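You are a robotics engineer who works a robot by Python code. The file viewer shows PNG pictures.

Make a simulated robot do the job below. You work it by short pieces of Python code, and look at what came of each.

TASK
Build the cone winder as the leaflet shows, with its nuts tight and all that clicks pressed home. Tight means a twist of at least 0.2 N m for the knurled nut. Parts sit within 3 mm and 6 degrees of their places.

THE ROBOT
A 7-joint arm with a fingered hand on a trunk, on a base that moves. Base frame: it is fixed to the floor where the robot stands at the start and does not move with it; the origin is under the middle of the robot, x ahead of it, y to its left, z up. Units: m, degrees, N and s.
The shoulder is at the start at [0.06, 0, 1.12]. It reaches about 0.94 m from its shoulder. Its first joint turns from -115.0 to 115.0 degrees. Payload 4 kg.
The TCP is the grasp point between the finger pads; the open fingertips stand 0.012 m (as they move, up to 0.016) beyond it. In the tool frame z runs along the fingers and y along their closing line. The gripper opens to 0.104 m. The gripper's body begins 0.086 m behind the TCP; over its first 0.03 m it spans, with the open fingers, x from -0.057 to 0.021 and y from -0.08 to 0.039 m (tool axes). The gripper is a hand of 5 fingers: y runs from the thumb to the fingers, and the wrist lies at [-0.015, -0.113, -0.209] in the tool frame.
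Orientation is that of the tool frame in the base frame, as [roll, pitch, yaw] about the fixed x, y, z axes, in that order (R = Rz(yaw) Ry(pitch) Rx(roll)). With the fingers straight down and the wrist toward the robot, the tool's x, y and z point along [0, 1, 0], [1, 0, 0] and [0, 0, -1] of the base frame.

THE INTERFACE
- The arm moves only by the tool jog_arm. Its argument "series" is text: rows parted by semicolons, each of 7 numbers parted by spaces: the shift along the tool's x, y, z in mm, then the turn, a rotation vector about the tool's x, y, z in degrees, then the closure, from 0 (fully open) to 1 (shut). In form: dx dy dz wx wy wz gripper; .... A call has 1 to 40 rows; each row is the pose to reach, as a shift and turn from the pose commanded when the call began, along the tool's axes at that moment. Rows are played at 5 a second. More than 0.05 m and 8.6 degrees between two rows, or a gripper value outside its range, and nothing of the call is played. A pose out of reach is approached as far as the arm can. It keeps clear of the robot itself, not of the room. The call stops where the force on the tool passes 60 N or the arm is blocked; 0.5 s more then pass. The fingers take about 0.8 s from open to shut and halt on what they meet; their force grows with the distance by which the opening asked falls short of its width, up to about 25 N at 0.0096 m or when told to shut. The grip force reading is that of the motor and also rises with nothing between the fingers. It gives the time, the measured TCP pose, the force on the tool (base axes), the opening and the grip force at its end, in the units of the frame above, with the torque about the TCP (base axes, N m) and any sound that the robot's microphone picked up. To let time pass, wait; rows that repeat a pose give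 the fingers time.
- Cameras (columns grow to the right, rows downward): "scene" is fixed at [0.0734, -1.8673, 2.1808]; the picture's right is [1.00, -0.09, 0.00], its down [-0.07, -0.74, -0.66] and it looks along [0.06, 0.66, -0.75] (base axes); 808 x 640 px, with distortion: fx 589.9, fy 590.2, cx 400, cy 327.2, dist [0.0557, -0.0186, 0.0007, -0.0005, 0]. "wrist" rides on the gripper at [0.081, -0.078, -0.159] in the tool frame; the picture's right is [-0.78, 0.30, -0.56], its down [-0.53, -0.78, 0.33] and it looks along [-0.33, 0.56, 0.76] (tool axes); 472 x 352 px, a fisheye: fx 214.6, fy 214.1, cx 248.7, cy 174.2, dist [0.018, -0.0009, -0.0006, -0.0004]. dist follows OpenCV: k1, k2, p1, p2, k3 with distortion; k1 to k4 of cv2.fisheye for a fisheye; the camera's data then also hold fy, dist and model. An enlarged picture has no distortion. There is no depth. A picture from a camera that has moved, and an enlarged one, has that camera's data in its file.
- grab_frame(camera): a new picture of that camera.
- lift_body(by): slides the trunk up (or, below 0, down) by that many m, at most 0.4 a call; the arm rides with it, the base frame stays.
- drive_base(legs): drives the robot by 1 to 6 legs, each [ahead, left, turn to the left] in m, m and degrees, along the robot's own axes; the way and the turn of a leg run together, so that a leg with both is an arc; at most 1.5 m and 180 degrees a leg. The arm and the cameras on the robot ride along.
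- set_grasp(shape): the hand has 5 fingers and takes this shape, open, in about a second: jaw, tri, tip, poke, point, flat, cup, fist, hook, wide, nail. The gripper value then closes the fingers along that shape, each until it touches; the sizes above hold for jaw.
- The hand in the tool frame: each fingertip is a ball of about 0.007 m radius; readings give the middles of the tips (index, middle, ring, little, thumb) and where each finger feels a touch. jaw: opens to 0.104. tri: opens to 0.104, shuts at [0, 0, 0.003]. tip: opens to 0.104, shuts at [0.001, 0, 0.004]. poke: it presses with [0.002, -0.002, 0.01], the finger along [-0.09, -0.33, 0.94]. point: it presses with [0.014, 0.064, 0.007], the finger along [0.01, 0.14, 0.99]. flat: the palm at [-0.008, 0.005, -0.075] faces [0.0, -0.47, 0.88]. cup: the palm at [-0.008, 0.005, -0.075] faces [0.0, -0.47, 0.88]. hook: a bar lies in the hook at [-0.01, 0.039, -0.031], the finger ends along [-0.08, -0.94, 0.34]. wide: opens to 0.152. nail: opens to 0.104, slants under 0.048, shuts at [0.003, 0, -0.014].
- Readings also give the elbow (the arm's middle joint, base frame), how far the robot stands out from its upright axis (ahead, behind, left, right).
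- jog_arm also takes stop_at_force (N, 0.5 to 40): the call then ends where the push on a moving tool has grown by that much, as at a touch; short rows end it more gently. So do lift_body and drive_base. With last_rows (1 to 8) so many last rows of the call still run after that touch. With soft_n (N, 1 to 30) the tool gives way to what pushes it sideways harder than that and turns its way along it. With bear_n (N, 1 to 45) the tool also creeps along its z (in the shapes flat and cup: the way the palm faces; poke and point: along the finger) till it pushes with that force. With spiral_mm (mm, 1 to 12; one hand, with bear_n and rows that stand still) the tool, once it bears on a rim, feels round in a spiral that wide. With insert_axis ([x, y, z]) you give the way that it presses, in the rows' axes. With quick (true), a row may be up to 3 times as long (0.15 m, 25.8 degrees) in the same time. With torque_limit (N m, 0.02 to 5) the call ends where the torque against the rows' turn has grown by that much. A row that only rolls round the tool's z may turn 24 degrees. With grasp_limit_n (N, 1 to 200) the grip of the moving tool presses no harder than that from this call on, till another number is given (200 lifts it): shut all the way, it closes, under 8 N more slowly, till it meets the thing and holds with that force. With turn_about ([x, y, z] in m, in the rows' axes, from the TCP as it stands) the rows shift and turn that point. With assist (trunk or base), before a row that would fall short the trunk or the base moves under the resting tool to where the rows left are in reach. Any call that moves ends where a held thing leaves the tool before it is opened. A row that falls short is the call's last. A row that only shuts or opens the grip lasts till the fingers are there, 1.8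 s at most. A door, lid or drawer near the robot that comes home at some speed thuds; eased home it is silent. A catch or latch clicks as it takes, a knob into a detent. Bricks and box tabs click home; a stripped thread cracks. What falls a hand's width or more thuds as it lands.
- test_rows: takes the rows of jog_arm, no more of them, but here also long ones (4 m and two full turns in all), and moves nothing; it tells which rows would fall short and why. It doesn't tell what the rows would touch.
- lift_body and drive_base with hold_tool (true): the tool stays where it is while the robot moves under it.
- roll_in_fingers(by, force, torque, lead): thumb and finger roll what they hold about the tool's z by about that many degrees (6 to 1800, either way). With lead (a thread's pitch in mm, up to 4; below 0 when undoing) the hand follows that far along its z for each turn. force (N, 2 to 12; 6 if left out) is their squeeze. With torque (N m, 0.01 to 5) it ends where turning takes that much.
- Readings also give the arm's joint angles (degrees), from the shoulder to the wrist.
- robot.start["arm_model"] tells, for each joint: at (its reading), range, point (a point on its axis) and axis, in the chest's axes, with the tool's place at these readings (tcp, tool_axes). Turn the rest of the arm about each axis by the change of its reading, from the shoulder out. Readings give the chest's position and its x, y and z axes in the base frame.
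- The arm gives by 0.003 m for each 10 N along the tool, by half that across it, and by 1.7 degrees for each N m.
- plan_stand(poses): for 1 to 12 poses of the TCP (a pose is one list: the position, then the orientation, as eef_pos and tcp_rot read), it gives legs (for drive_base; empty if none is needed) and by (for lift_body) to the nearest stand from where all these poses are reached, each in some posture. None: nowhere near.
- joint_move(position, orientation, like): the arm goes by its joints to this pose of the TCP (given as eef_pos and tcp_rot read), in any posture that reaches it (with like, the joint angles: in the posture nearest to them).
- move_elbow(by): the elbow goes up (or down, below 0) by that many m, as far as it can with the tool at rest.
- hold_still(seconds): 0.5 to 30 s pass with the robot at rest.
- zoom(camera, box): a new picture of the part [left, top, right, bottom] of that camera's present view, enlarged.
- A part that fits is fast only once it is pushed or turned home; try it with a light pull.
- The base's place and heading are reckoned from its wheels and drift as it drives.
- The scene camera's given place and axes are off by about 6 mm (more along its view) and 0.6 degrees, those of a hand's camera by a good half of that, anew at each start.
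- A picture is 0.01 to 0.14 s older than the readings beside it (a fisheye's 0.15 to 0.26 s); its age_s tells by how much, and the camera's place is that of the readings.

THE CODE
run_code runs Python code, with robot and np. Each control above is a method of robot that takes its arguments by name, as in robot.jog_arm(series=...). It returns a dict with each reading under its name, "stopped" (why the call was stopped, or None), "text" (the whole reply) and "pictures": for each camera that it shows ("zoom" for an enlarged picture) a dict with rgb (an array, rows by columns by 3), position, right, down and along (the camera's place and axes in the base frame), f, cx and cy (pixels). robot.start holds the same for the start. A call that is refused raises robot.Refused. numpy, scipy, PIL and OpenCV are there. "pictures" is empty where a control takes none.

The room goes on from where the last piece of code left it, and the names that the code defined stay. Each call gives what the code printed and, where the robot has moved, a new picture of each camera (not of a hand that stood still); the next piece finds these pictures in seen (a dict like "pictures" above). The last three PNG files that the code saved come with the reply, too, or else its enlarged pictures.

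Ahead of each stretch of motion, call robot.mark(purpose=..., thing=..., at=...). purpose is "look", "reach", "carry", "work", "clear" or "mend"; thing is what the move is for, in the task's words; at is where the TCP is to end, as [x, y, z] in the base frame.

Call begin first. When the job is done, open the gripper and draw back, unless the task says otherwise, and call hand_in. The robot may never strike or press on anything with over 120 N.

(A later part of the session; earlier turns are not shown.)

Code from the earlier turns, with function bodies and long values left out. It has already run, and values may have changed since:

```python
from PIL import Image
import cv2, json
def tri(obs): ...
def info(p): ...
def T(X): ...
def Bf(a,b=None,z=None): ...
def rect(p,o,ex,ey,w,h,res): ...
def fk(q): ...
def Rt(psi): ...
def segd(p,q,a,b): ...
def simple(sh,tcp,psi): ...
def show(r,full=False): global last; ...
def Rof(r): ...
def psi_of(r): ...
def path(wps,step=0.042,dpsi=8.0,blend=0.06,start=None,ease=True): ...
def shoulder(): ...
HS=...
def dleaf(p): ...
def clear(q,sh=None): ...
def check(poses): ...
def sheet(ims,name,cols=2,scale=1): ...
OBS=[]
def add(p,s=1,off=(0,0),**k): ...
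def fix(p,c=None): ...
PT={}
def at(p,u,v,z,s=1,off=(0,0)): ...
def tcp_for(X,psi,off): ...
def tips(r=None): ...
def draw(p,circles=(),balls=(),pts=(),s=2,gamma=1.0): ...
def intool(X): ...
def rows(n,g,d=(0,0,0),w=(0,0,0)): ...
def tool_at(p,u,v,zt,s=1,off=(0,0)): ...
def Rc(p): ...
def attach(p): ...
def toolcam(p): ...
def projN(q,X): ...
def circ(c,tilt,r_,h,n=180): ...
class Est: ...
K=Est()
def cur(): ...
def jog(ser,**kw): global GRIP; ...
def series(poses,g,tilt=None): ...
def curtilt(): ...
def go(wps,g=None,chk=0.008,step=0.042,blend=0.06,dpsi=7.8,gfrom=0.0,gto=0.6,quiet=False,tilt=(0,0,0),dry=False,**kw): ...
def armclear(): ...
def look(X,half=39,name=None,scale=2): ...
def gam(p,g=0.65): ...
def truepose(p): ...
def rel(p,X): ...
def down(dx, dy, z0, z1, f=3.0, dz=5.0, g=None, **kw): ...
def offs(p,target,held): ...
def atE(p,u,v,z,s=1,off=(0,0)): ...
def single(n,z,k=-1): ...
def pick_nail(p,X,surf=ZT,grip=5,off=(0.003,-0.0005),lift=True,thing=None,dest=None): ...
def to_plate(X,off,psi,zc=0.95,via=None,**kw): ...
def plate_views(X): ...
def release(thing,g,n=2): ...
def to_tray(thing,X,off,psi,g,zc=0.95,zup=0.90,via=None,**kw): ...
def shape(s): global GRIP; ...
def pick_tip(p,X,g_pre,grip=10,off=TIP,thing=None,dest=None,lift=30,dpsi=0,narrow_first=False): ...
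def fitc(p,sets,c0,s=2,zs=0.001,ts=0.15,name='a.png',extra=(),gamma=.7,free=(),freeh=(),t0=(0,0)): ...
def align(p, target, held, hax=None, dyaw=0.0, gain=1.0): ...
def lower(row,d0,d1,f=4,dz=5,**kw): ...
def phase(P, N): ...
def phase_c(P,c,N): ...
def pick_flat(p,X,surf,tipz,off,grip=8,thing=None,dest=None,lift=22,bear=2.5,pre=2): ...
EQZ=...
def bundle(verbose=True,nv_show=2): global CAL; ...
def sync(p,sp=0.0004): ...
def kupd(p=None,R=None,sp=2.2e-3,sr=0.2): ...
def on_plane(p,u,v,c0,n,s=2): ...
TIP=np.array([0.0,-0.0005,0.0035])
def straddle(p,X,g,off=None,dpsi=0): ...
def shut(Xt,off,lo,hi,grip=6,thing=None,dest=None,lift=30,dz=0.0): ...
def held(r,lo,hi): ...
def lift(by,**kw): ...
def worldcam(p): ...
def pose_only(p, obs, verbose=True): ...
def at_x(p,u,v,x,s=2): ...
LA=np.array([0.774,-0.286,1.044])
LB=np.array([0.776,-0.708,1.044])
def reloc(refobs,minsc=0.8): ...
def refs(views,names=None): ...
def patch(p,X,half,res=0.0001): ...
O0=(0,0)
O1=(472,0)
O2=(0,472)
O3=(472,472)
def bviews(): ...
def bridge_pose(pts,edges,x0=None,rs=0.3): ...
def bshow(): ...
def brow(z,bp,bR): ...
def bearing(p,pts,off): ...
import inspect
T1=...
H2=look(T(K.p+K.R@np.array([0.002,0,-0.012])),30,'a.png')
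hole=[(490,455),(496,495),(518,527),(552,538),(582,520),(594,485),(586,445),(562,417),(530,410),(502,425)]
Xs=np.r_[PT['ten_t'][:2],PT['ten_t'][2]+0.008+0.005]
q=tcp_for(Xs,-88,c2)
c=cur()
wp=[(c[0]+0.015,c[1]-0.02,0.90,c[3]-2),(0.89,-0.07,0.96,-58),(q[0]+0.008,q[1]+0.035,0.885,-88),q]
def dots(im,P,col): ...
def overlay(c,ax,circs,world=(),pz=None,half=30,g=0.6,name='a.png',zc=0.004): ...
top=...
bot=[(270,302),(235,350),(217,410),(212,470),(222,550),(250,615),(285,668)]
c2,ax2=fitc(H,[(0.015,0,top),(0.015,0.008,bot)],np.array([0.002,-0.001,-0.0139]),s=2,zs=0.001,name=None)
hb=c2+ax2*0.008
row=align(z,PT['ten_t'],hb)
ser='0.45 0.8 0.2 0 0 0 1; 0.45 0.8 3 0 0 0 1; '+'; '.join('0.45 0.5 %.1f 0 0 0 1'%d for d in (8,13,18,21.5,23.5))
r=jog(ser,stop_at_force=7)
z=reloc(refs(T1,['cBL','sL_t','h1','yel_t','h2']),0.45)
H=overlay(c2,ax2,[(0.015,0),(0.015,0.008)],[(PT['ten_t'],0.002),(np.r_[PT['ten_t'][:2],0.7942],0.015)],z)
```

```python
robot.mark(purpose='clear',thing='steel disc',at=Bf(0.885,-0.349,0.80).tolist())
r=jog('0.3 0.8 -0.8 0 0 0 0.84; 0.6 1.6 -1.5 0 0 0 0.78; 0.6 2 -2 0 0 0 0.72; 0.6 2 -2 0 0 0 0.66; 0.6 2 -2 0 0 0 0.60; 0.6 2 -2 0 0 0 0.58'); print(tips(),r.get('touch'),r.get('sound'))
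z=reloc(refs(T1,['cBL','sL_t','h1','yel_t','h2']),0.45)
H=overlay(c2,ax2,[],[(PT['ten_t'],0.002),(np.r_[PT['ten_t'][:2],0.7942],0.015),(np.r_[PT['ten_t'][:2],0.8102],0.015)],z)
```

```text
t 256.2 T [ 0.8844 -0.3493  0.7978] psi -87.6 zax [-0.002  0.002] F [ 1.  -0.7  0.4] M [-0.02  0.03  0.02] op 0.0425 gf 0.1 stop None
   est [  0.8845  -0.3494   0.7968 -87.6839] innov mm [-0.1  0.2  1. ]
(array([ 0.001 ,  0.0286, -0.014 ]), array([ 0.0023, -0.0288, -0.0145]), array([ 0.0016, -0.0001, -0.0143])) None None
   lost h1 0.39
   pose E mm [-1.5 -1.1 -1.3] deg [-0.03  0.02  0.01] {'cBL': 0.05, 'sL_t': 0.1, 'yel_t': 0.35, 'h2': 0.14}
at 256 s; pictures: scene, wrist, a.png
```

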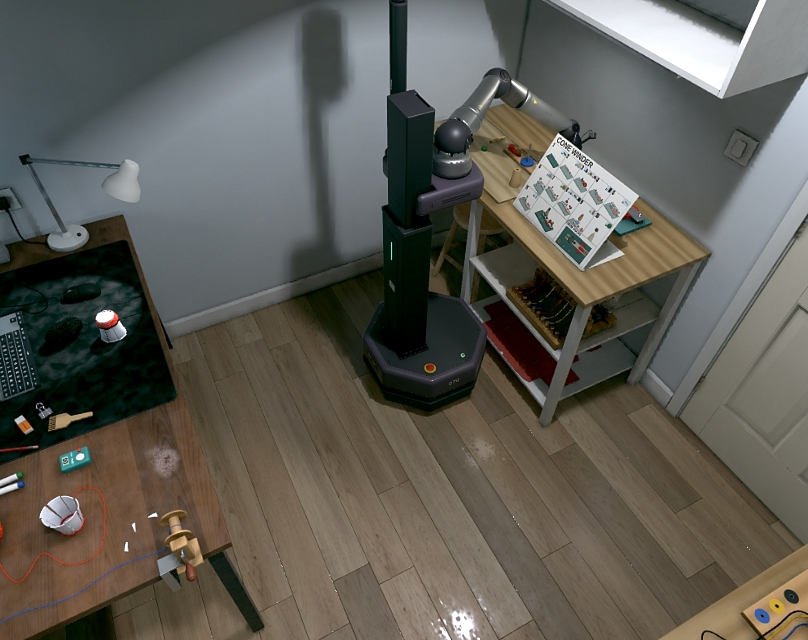

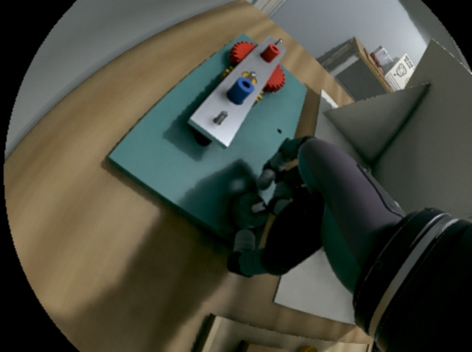

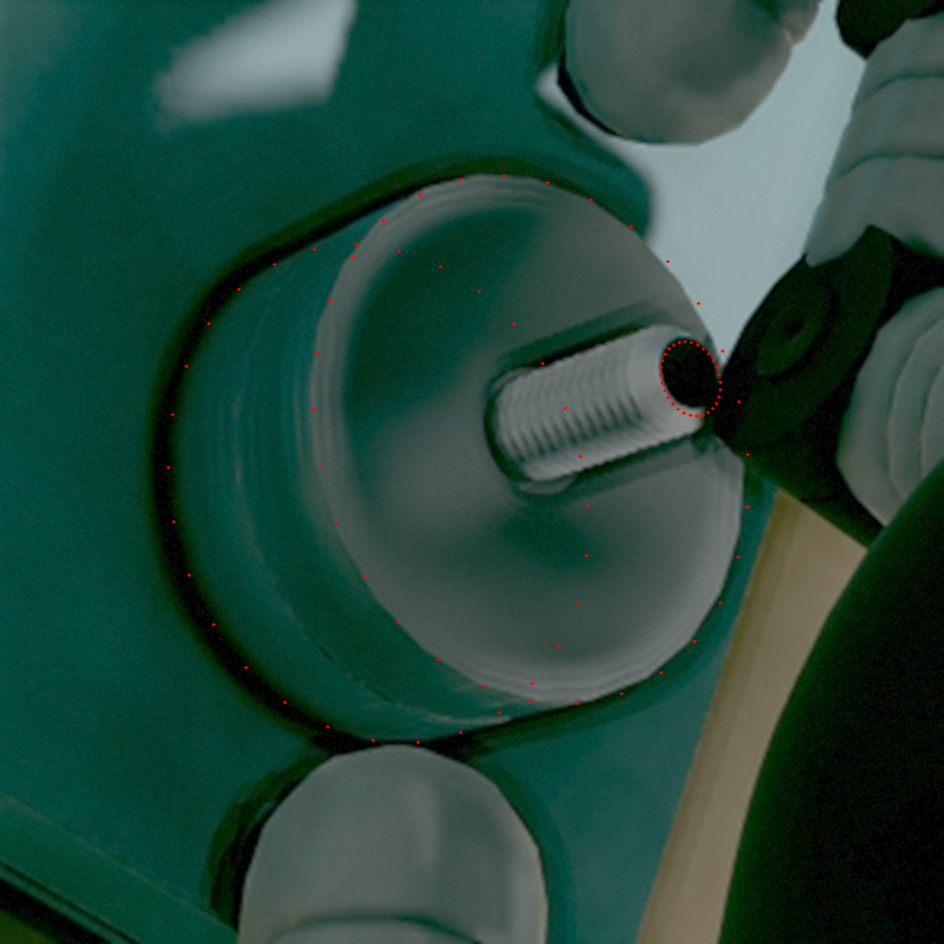

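```python
def segdist(c,A,B):
    A=np.array(A,float);B=np.array(B,float); t=np.clip((c-A)@(B-A)/((B-A)@(B-A)),0,1); return np.linalg.norm(c-A-t*(B-A))
OBST={'cone':((0.6964,-0.187,0.79),(0.6964,-0.187,0.845),0.018),'eye2':((0.8127,-0.2152,0.80),(0.8127,-0.2152,0.864),0.012),'eye1':((0.8117,-0.1648,0.80),(0.8117,-0.1648,0.864),0.012),'spin':((0.8115,-0.1003,0.80),(0.8115,-0.1003,0.885),0.004)}
def oclear(q,O=OBST):
    R=Rt(q[3]); S=[(T(Bf(q[:3])+R@np.array(c)),r) for c,r in HS]
    return {k:round(min(segdist(c,A,B)-r-rr for c,r in S),3) for k,(A,B,rr) in O.items()}
for nm,off in (('nail',(0.002,0,-0.0073)),('tip',(0,0,0.0135))):
    for psi in (-100,-90,-80,-70,-60,-45,-30,0):
        qq=tcp_for((0.7503,-0.2355,0.7865),psi,off); print(nm,psi,np.round(clear(qq),3),oclear(qq))
for nm,off in (('nail',(0.002,0,-0.0073)),('tip',(0,0,0.0135))):
  for st in ('sR_t','sL_t'):
    for psi in (-90,-75,-60,-45,-30,-15):
        qq=tcp_for(np.r_[PT[st][:2],0.8243],psi,off); print(nm,st,psi,np.round(clear(qq),3),np.round(clear(qq,shoulder()+[0,0,0.06])[[0,4]],3))
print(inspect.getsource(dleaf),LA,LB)
```

```text
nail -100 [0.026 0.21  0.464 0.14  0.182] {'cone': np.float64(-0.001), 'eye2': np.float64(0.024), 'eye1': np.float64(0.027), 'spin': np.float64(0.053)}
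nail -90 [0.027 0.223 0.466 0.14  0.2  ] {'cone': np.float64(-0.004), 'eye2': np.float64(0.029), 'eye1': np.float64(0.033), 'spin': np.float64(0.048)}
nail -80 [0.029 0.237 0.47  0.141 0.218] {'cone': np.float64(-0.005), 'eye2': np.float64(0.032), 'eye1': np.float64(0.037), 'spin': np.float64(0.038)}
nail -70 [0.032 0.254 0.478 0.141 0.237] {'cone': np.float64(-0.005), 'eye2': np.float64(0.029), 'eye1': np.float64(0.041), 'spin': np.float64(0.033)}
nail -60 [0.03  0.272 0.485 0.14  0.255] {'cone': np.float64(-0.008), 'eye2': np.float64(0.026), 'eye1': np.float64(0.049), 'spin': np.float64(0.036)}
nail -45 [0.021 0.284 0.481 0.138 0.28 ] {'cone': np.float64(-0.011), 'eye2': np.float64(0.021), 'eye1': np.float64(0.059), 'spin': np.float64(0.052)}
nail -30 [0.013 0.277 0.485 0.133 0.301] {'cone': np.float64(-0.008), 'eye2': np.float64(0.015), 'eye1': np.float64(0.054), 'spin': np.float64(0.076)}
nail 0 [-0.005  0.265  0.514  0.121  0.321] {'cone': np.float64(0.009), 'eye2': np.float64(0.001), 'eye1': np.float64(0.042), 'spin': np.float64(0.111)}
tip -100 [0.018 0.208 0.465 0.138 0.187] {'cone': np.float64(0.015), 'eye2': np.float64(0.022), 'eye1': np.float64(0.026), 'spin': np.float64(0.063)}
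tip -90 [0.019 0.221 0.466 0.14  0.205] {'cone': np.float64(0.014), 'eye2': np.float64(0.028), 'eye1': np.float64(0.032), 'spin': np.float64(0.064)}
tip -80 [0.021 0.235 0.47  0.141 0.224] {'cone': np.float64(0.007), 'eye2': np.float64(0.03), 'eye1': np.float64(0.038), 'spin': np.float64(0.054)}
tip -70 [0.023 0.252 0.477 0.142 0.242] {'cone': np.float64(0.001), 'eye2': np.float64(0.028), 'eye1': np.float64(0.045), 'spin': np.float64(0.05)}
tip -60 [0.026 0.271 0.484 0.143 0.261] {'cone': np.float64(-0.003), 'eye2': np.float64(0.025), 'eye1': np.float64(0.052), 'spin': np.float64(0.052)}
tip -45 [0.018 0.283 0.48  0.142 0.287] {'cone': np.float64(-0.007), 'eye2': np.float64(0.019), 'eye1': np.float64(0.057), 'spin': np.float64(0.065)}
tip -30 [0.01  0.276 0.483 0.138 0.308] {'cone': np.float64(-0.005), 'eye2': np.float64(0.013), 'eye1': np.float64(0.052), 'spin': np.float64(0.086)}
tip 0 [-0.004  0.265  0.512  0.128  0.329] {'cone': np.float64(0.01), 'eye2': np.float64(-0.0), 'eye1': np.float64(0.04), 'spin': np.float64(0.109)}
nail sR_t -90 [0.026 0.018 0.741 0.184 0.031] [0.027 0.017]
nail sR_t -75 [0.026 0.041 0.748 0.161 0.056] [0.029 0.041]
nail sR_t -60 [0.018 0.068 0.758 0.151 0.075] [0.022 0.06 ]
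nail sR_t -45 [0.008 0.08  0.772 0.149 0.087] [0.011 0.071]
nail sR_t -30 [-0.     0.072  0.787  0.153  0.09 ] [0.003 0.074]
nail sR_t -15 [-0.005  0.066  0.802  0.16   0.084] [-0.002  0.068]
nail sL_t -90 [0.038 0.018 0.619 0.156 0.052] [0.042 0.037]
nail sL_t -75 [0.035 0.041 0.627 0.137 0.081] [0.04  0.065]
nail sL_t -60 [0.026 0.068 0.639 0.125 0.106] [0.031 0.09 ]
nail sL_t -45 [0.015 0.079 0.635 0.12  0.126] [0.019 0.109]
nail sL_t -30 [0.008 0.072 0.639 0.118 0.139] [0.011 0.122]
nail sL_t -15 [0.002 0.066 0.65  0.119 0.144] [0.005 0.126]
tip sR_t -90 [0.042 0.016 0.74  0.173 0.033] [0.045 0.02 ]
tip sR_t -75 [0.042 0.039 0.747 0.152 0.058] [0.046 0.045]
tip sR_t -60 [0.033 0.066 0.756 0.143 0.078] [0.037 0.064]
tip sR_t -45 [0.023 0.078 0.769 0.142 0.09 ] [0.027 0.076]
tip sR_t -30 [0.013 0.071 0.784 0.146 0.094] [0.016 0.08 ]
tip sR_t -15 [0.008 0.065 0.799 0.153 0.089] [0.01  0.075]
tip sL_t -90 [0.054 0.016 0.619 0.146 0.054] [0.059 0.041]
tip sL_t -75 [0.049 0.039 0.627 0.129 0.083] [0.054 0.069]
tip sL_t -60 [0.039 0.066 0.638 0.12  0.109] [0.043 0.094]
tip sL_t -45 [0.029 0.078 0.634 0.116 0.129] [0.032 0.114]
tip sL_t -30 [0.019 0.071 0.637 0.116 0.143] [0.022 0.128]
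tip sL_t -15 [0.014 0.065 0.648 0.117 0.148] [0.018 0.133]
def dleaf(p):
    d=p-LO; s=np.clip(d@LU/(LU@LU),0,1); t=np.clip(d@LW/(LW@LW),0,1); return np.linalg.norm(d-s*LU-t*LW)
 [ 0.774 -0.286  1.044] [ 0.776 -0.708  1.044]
at 256 s; pictures: none, as the robot has not moved
```

```python
print(last['joints allow a turn about the tool\'s z of'] if 'joints allow a turn about the tool\'s z of' in last else [k for k in last])
q=cur(); X=np.r_[PT['nut1'][:2],0.7865+0.010]; q2=tcp_for(X,-95,TIP); 
robot.mark(purpose='reach',thing='knurled nut',at=Bf(q2[:3]).tolist()); q2[2]+=0.030
wp=[(q[0],q[1],0.875,q[3]),(0.86,-0.26,0.93,-92),(q2[0]+0.004,q2[1]+0.002,0.905,-95),q2]
for x in path(wp,blend=0.04): print(np.round(x,3),np.round(clear(x),3),{k:float(v) for k,v in oclear(x).items()})
go(wp,blend=0.04,dry=True)
```

```text
[70.0, -110.0]
[  0.885  -0.35    0.815 -87.712] [0.028 0.089 0.581 0.125 0.118] {'cone': 0.167, 'eye2': 0.076, 'eye1': 0.108, 'spin': 0.156}
[  0.885  -0.349   0.85  -87.775] [0.048 0.089 0.579 0.118 0.126] {'cone': 0.182, 'eye2': 0.089, 'eye1': 0.13, 'spin': 0.172}
[  0.879  -0.329   0.886 -88.703] [0.048 0.093 0.56  0.114 0.131] {'cone': 0.188, 'eye2': 0.092, 'eye1': 0.126, 'spin': 0.178}
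[  0.87   -0.295   0.908 -90.316] [0.041 0.101 0.525 0.109 0.133] {'cone': 0.174, 'eye2': 0.078, 'eye1': 0.113, 'spin': 0.157}
[  0.85   -0.263   0.923 -92.046] [0.031 0.119 0.493 0.109 0.141] {'cone': 0.148, 'eye2': 0.056, 'eye1': 0.092, 'spin': 0.133}
[  0.812  -0.248   0.919 -93.374] [0.004 0.155 0.477 0.117 0.169] {'cone': 0.114, 'eye2': 0.036, 'eye1': 0.07, 'spin': 0.114}
[  0.773  -0.239   0.906 -94.464] [-0.011  0.192  0.468  0.131  0.199] {'cone': 0.076, 'eye2': 0.034, 'eye1': 0.064, 'spin': 0.104}
[  0.753  -0.235   0.872 -94.996] [-0.007  0.212  0.464  0.144  0.211] {'cone': 0.043, 'eye2': 0.032, 'eye1': 0.056, 'spin': 0.09}
[  0.751  -0.236   0.843 -95.   ] [0.001 0.213 0.465 0.144 0.207] {'cone': 0.035, 'eye2': 0.033, 'eye1': 0.039, 'spin': 0.084}
[  0.75   -0.236   0.83  -95.   ] [0.005 0.214 0.465 0.141 0.204] {'cone': 0.031, 'eye2': 0.03, 'eye1': 0.034, 'spin': 0.083}
rows 10 min leaf/back/left/cup/reach [-0.011  0.089  0.464  0.109  0.118] [6 0 7 4 0]
every row is in reach
fingertips at the last pose, as now bent (base frame): [[0.794, 0.028, 0.846], [0.775, 0.056, 0.879], [0.759, 0.055, 0.888], [0.748, 0.053, 0.894], [0.778, 0.084, 0.847]]
at 256 s; pictures: scene, wrist
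```

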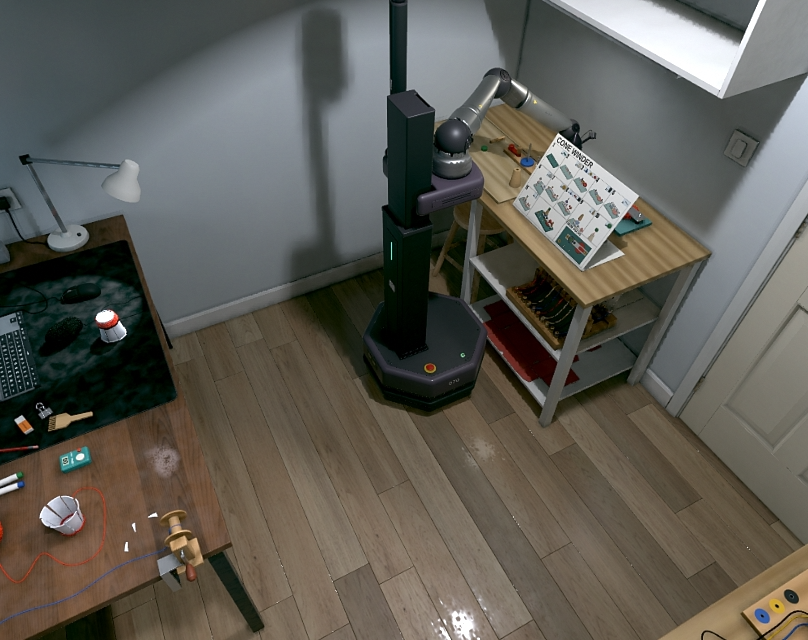

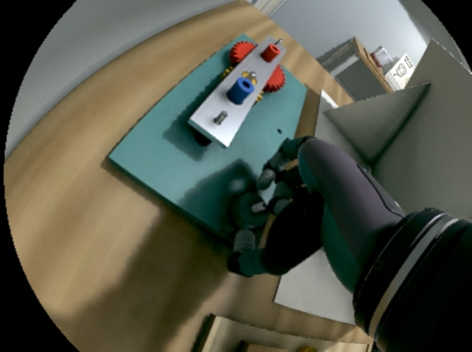

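```python
q2=tcp_for(X,-90,TIP)+[0,0.005,0.028,0]
wp=[(q[0],q[1],0.875,q[3]),(0.865,-0.25,0.925,-90),(0.785,-0.195,0.925,-90),(0.756,-0.205,0.872,-90),q2]
for x in path(wp,blend=0.04): print(np.round(x,3),np.round(clear(x),3),{k:float(v) for k,v in oclear(x).items()})
r=go(wp,blend=0.04,chk=0.005)
r=shape('tip')
N1=[look(PT['nut1'],24),look(PT['eye2'],30),look(PT['eye1'],30),look(PT['spindle'],30),look(PT['cFL'],24),look(PT['ten_t'],24),look(PT['cBL'],24),look(PT['sL_t'],24)]
sheet([gam(p,.7) for p in N1[:4]],'a.png'); sheet([gam(p,.7) for p in N1[4:]],'b.png')
```

```text
[  0.885  -0.35    0.815 -87.712] [0.028 0.089 0.581 0.125 0.118] {'cone': 0.167, 'eye2': 0.076, 'eye1': 0.107, 'spin': 0.156}
[  0.885  -0.349   0.849 -87.739] [0.048 0.089 0.58  0.118 0.125] {'cone': 0.181, 'eye2': 0.089, 'eye1': 0.13, 'spin': 0.171}
[  0.881  -0.329   0.883 -88.193] [0.049 0.093 0.559 0.115 0.13 ] {'cone': 0.187, 'eye2': 0.09, 'eye1': 0.125, 'spin': 0.176}
[  0.874  -0.294   0.903 -88.994] [0.046 0.099 0.524 0.112 0.131] {'cone': 0.174, 'eye2': 0.077, 'eye1': 0.11, 'spin': 0.154}
[  0.862  -0.259   0.919 -89.717] [0.045 0.109 0.489 0.11  0.132] {'cone': 0.153, 'eye2': 0.057, 'eye1': 0.09, 'spin': 0.13}
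[  0.835  -0.229   0.925 -89.997] [0.028 0.136 0.459 0.114 0.148] {'cone': 0.125, 'eye2': 0.039, 'eye1': 0.063, 'spin': 0.107}
[  0.801  -0.207   0.923 -90.   ] [0.024 0.17  0.437 0.125 0.17 ] {'cone': 0.094, 'eye2': 0.033, 'eye1': 0.045, 'spin': 0.09}
[  0.771  -0.2     0.899 -90.   ] [0.025 0.2   0.43  0.141 0.192] {'cone': 0.058, 'eye2': 0.028, 'eye1': 0.035, 'spin': 0.074}
[  0.756  -0.211   0.863 -90.   ] [0.017 0.215 0.441 0.15  0.206] {'cone': 0.03, 'eye2': 0.025, 'eye1': 0.041, 'spin': 0.069}
[  0.752  -0.225   0.838 -90.   ] [0.011 0.219 0.455 0.147 0.21 ] {'cone': 0.029, 'eye2': 0.03, 'eye1': 0.035, 'spin': 0.075}
[  0.75   -0.231   0.828 -90.   ] [0.009 0.221 0.461 0.144 0.211] {'cone': 0.026, 'eye2': 0.032, 'eye1': 0.034, 'spin': 0.08}
rows 11 min leaf/back/left/cup/reach [0.009 0.089 0.43  0.11  0.118] [10  0  7  4  0]
t 258.9 T [ 0.7517 -0.2303  0.8295] psi -90.0 zax [-0.003  0.002] F [ 0.3 -0.6 -0.3] M [-0.03  0.02 -0.01] op 0.0427 gf 0.0 stop None
   est [  0.7506  -0.231    0.8281 -90.0014] innov mm [1.2 0.7 1.5]
   q [-60.2, 75.8, -51.9, 91.2, 25.4, 49.6, 100.5] elbow [ 0.4767 -0.0218  1.2506] ideal [ 0.5794 -0.1889  1.3422] armclear 0.130
t 259.8 T [ 0.7519 -0.2303  0.8295] psi -90.0 zax [-0.003  0.002] F [ 0.4  0.1 -0.3] M [-0.01  0.01 -0.02] op 0.0901 gf 0.0 stop None
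[[0.0004, 0.0556, 0.0037], [-0.0081, -0.003, -0.0465], [-0.0254, -0.0066, -0.056], [-0.0367, -0.0078, -0.0621], [0.0019, -0.058, 0.0019]]
at 263 s; pictures: scene, wrist, a.png, b.png
```

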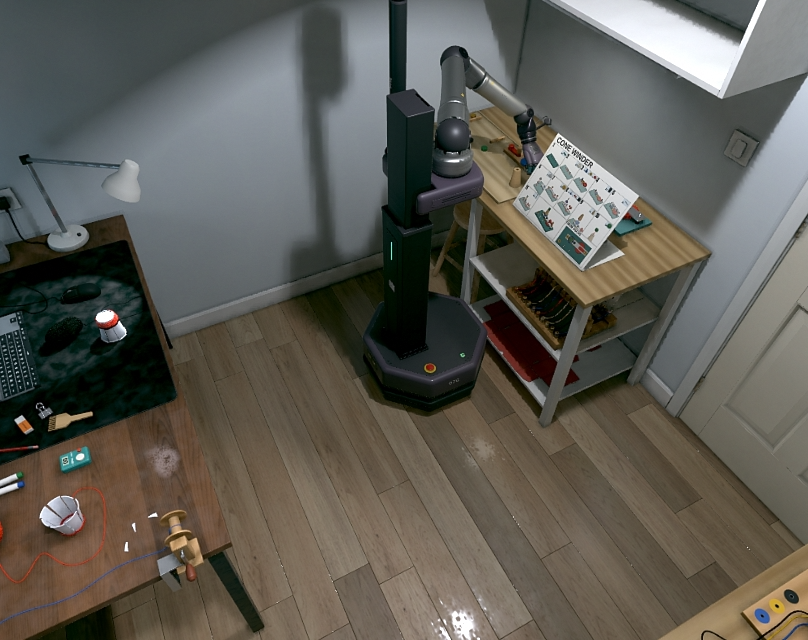

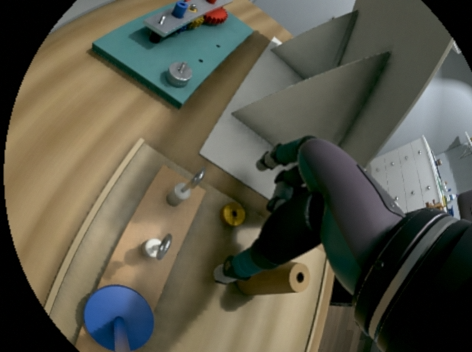

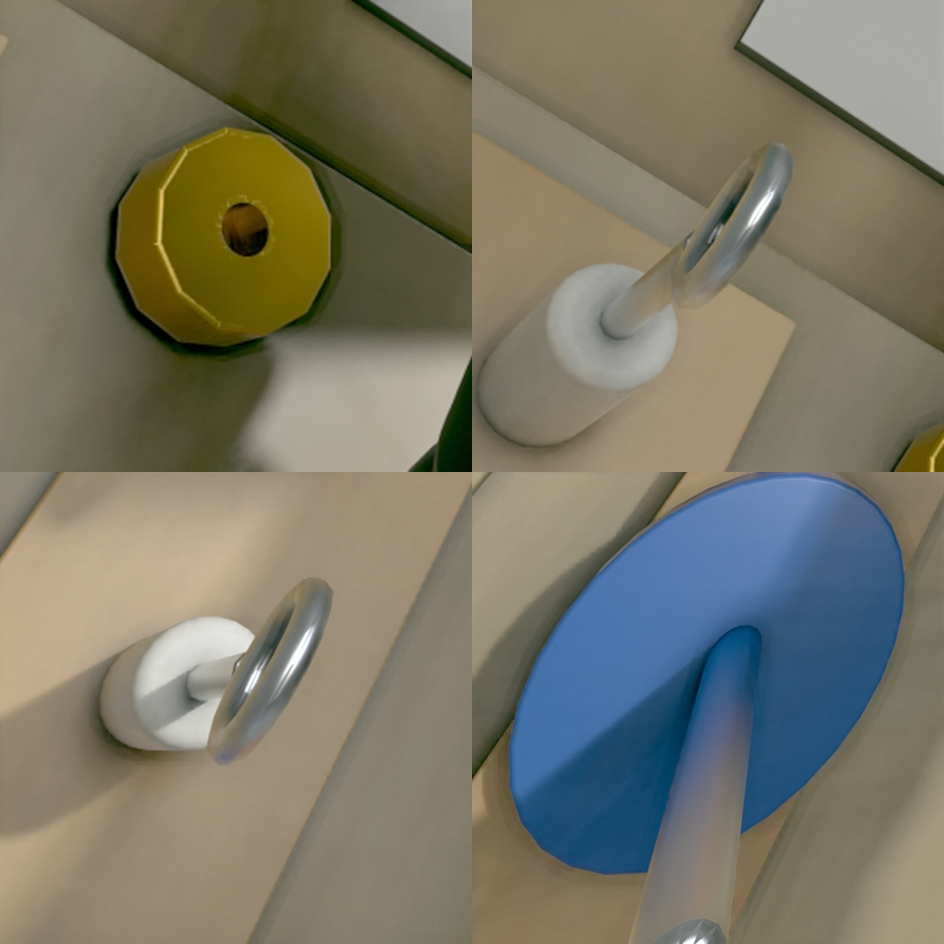

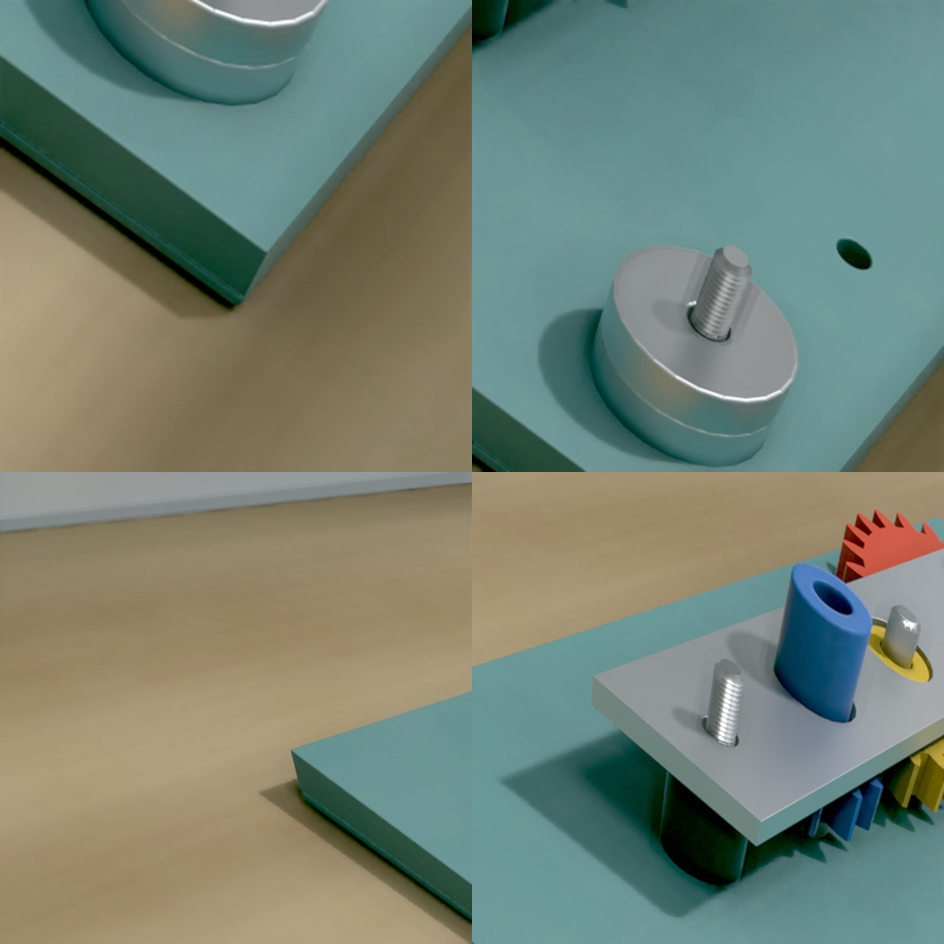

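```python
add(N1[0],1,O0,nut1=(245,229)); add(N1[4],1,O0,cFL=(267,252)); add(N1[5],1,O1,ten_t=(734,256),h1=(854,254)); add(N1[6],1,O2,cBL=(291,751)); add(N1[7],1,O3,sL_t=(730,666),yel_t=(905,613))
add(N1[1],1,O1,eye2=(733,224),eye2b=(612,326),rackBR=(795,323)); add(N1[2],1,O2,eye1=(270,671),eye1b=(196,683))
bundle(['nut1','eye1','eye2'],1); sync(N1[0]); X=rel(N1[0],PT['nut1']); print(X*1000)
pts=[(227,128),(272,135),(311,166),(331,213),(330,265),(307,307),(265,329),(219,323),(180,291),(158,243),(162,190),(186,148)]
c,ax=fitc(N1[0],[(0.013,0,pts)],X,s=1,zs=0.0005,ts=0.01,free=(0,),extra=[(0.013,0.014),(0.0035,0)])
NB1=[look(PT['conetop'],30),look((0.6964,-0.187,0.82),45),look((0.8115,-0.1003,0.82),50),look((0.8127,-0.2152,0.835),40)]
sheet([gam(p,.7) for p in NB1],'b.png')
```

```text
cal mm [ 0.7586 -1.3868 -0.3672] deg [ 0.0354  0.0536 -0.0909] sd [0.37 0.4  0.54] [0.04 0.06 0.06] rms mm 0.24 tool [0.93 0.56 0.46 0.78] cost 124.0
  view [ 0.7526 -0.2301  0.8293] E mm [-0.7 -0.2  0.2] deg [ 0. -0.  0.] res [0.]
  eye1 [ 0.812  -0.1653  0.8635] [0.8 0.5 0.9] [0. 0. 0.]
  eye2 [ 0.8127 -0.2156  0.8634] [0.5 0.5 0.6] [0.2 0.3 0.1]
  nut1 [ 0.7506 -0.2356  0.8007] [0.5 0.5 0.6] [0.1 0.  0.1 0.2 0.3 0.1 0.  0.2]
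[-1.1146  4.9149 27.4198]
centre mm [-1.27  5.17 27.42] axis [-0.002  0.013  1.   ] rms px 0.61 r,h [(12.56, 0.0)]
at 266 s; pictures: a.png, b.png
```

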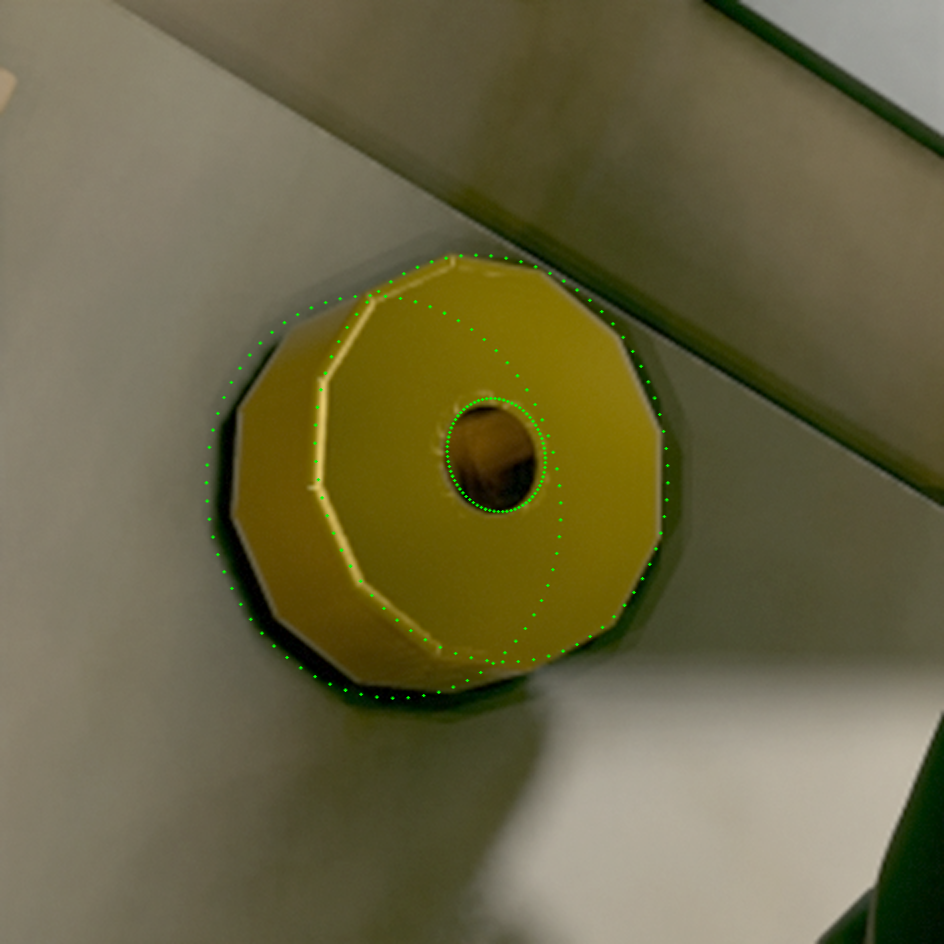

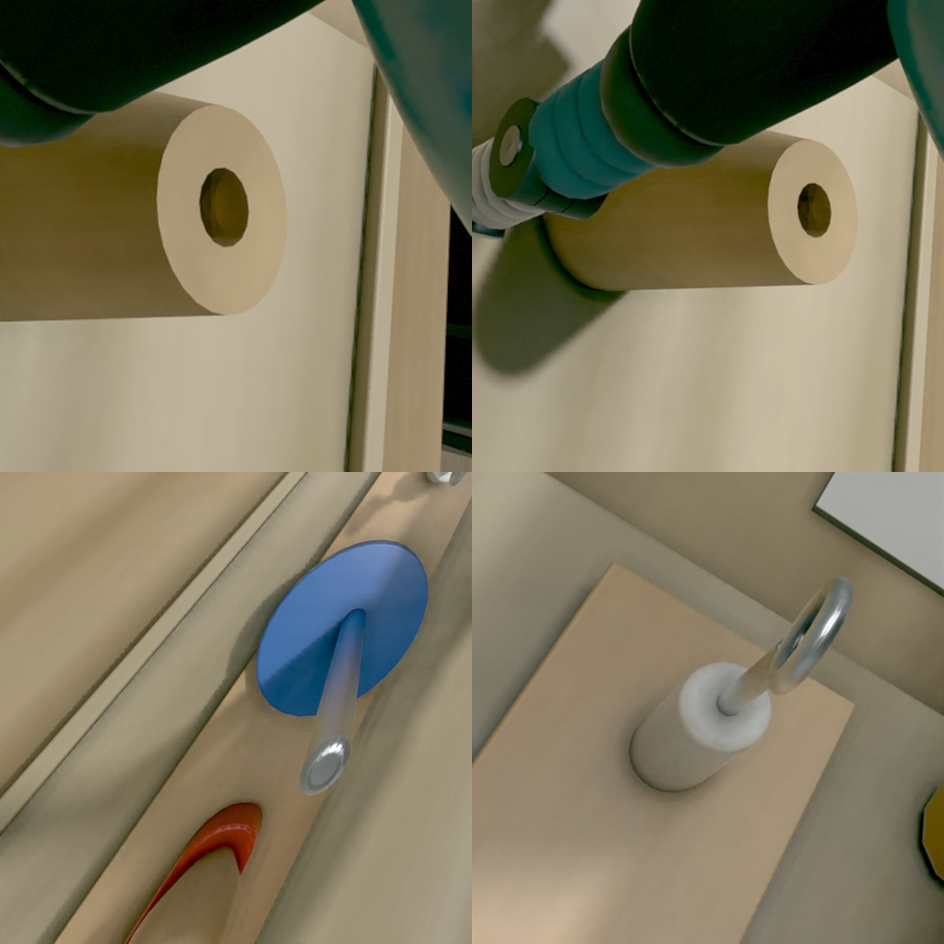

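```python
top=[(454,256),(544,270),(622,334),(662,427),(661,530),(614,622),(530,660),(438,648),(360,583),(316,487),(322,380),(371,297)]
bot=[(236,410),(232,514),(276,617),(358,682),(440,693),(286,330)]
c,ax=fitc(N1[0],[(0.0125,0,top),(0.0125,0.013,bot)],X,s=2,zs=0.0005,ts=0.01,free=(0,),freeh=(1,))
add(NB1[0],1,O0,conetop=(224,207)); add(NB1[2],1,O2,spindle=(326,768)); add(NB1[3],1,O3,rackBR2=(613,563))
bundle(['conetop','spindle','nut1'],1); sync(N1[0])
for k,(p_,u,v,o) in dict(tray=(N1[0],60,0,O0)).items(): pass
print(tips())
```

```text
centre mm [-1.14  4.95 27.1 ] axis [-0.001 -0.     1.   ] rms px 1.24 r,h [(12.65, 0.0), (12.5, 11.9)]
cal mm [ 0.7782 -1.3818 -0.3544] deg [ 0.0376  0.048  -0.0887] sd [0.37 0.4  0.54] [0.04 0.06 0.06] rms mm 0.24 tool [0.94 0.55 0.45 0.77] cost 124.6
  view [ 0.7526 -0.2301  0.8293] E mm [-0.4 -0.5 -0.4] deg [-0.    0.   -0.01] res [0. 0.]
  conetop [ 0.6966 -0.1872  0.8568] [0.4 0.5 0.6] [0.3 0.1 0.  0.2 0.1 0.1 0.1]
  nut1 [ 0.7505 -0.2355  0.8008] [0.4 0.5 0.6] [0.  0.  0.1 0.2 0.3 0.2 0.  0.1]
  spindle [ 0.8118 -0.1008  0.8887] [0.5 0.5 0.6] [0.1 0.2 0.  0.1 0. ]
(array([0.0004, 0.0556, 0.0037]), array([ 0.0019, -0.058 ,  0.0019]), array([ 0.0011, -0.0012,  0.0028]))
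at 266 s; pictures: a.png
```

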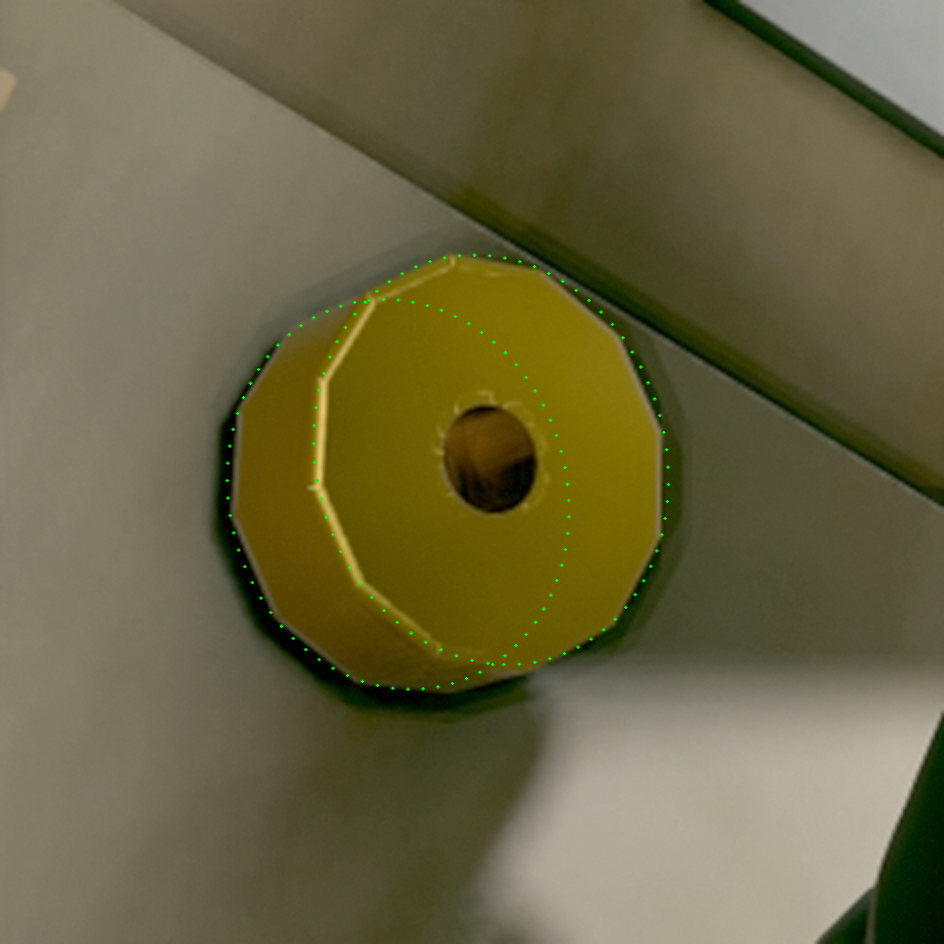

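```python
r=straddle(N1[0],np.r_[PT['nut1'][:2],0.8008-0.0042],0.64)
z=reloc(refs(N1+NB1,['cFL','ten_t','h1','cBL','rackBR','rackBR2','conetop','spindle']),0.45); Xn=rel(z,PT['nut1']); print(Xn*1000)
H=overlay(Xn,(0,0,1),[(0.0125,0),(0.0125,0.012),(0.0033,0)])
```

```text
shift tool mm [-1.21  5.49] gap 28.3
t 269.7 T [ 0.7492 -0.2362  0.8015] psi -90.1 zax [-0.003  0.002] F [-0.1 -0.1 -0.1] M [-0.01  0.01  0.04] op 0.0384 gf 0.1 stop None
   est [  0.7505  -0.236    0.8002 -90.0018] innov mm [-1.4 -0.2  1.4]
    (array([0.0008, 0.0253, 0.0049]), array([ 0.0004, -0.0273,  0.003 ]), array([ 0.0006, -0.001 ,  0.004 ])) None
   lost spindle 0.0
   pose E mm [-0.6  0.   0.2] deg [ 0.05 -0.01 -0.  ] {'cFL': 0.11, 'ten_t': 0.1, 'h1': 0.18, 'cBL': 0.3, 'conetop': 0.05}
[ 0.9635 -0.7138 -0.4044]
at 270 s; pictures: scene, wrist, a.png
```

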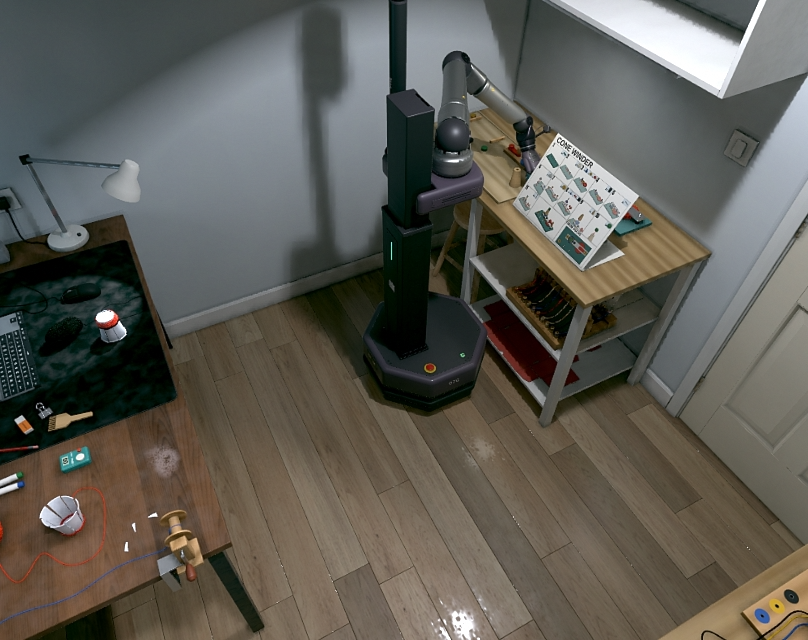

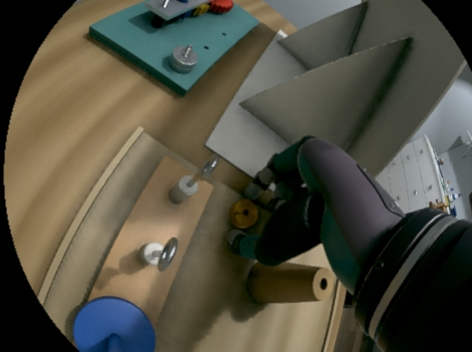

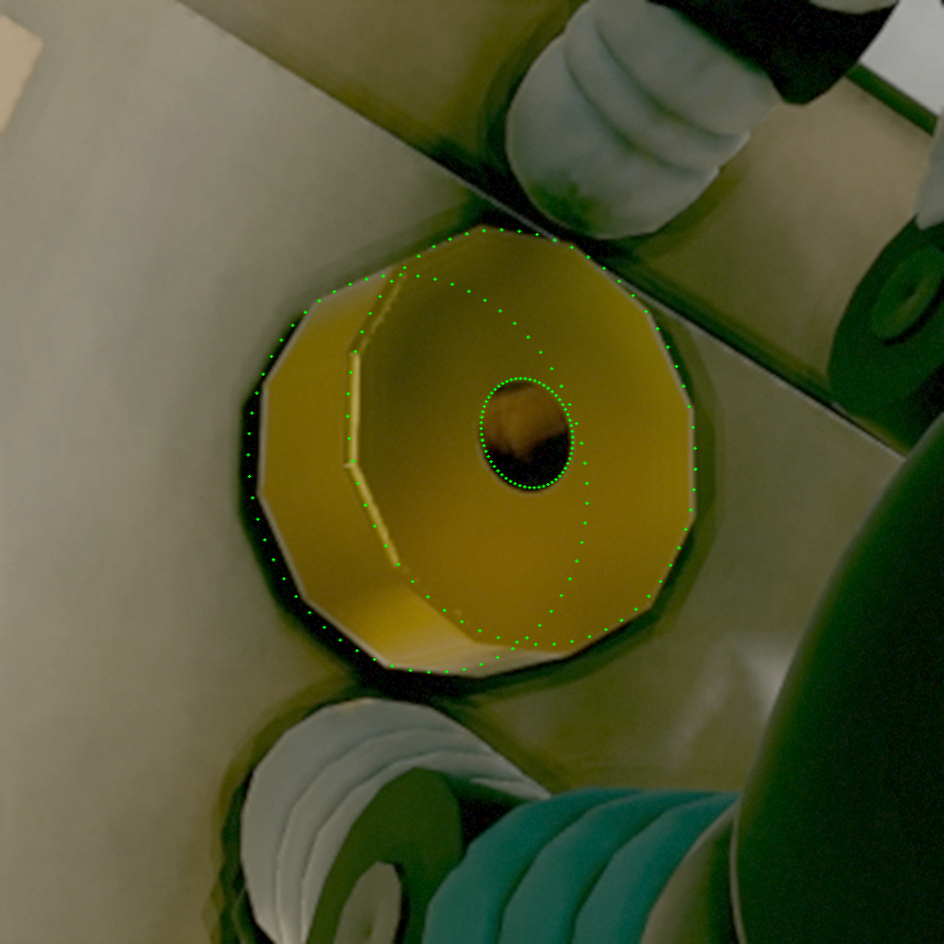

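```python
ok=shut(Xn,(0.0006,-0.0008),0.020,0.030,grip=6,thing='knurled nut',dest=tcp_for(np.r_[PT['ten_t'][:2],0.83],-80,TIP)[:3],lift=20)
print(ok); H3=look(T(K.p+K.R@np.array([0.001,0,0.003])),26,'a.png')
```

```text
t 271.6 T [ 0.7492 -0.2363  0.8014] psi -90.1 zax [-0.003  0.   ] F [ 0.1 -0.   0.3] M [-0.02 -0.01 -0.03] op 0.0201 gf 6.1 stop None
   est [  0.7496  -0.2362   0.8004 -90.0037] innov mm [-0.4 -0.1  1. ]
    (array([-0.0001,  0.0181,  0.0041]), array([-0.0003, -0.018 ,  0.0029]), array([-0.0002,  0.0001,  0.0035])) [[0.0012, 0.0131, 0.004], None, None, None, [-0.0011, -0.0118, 0.0032]]
t 272.6 T [ 0.7496 -0.2352  0.8201] psi -90.0 zax [-0.003  0.002] F [-0.9  0.1 -1. ] M [-0.01 -0.01  0.01] op 0.02 gf 5.0 stop None
   est [  0.7496  -0.2362   0.8204 -90.0033] innov mm [-0.1  1.1 -0.3]
    (array([-0.0001,  0.0181,  0.0041]), array([-0.0003, -0.018 ,  0.0029]), array([-0.0002,  0.0001,  0.0035])) [[0.0008, 0.0125, 0.0042], None, None, None, [-0.0003, -0.0111, 0.0039]]
True
at 273 s; pictures: scene, wrist, a.png
```

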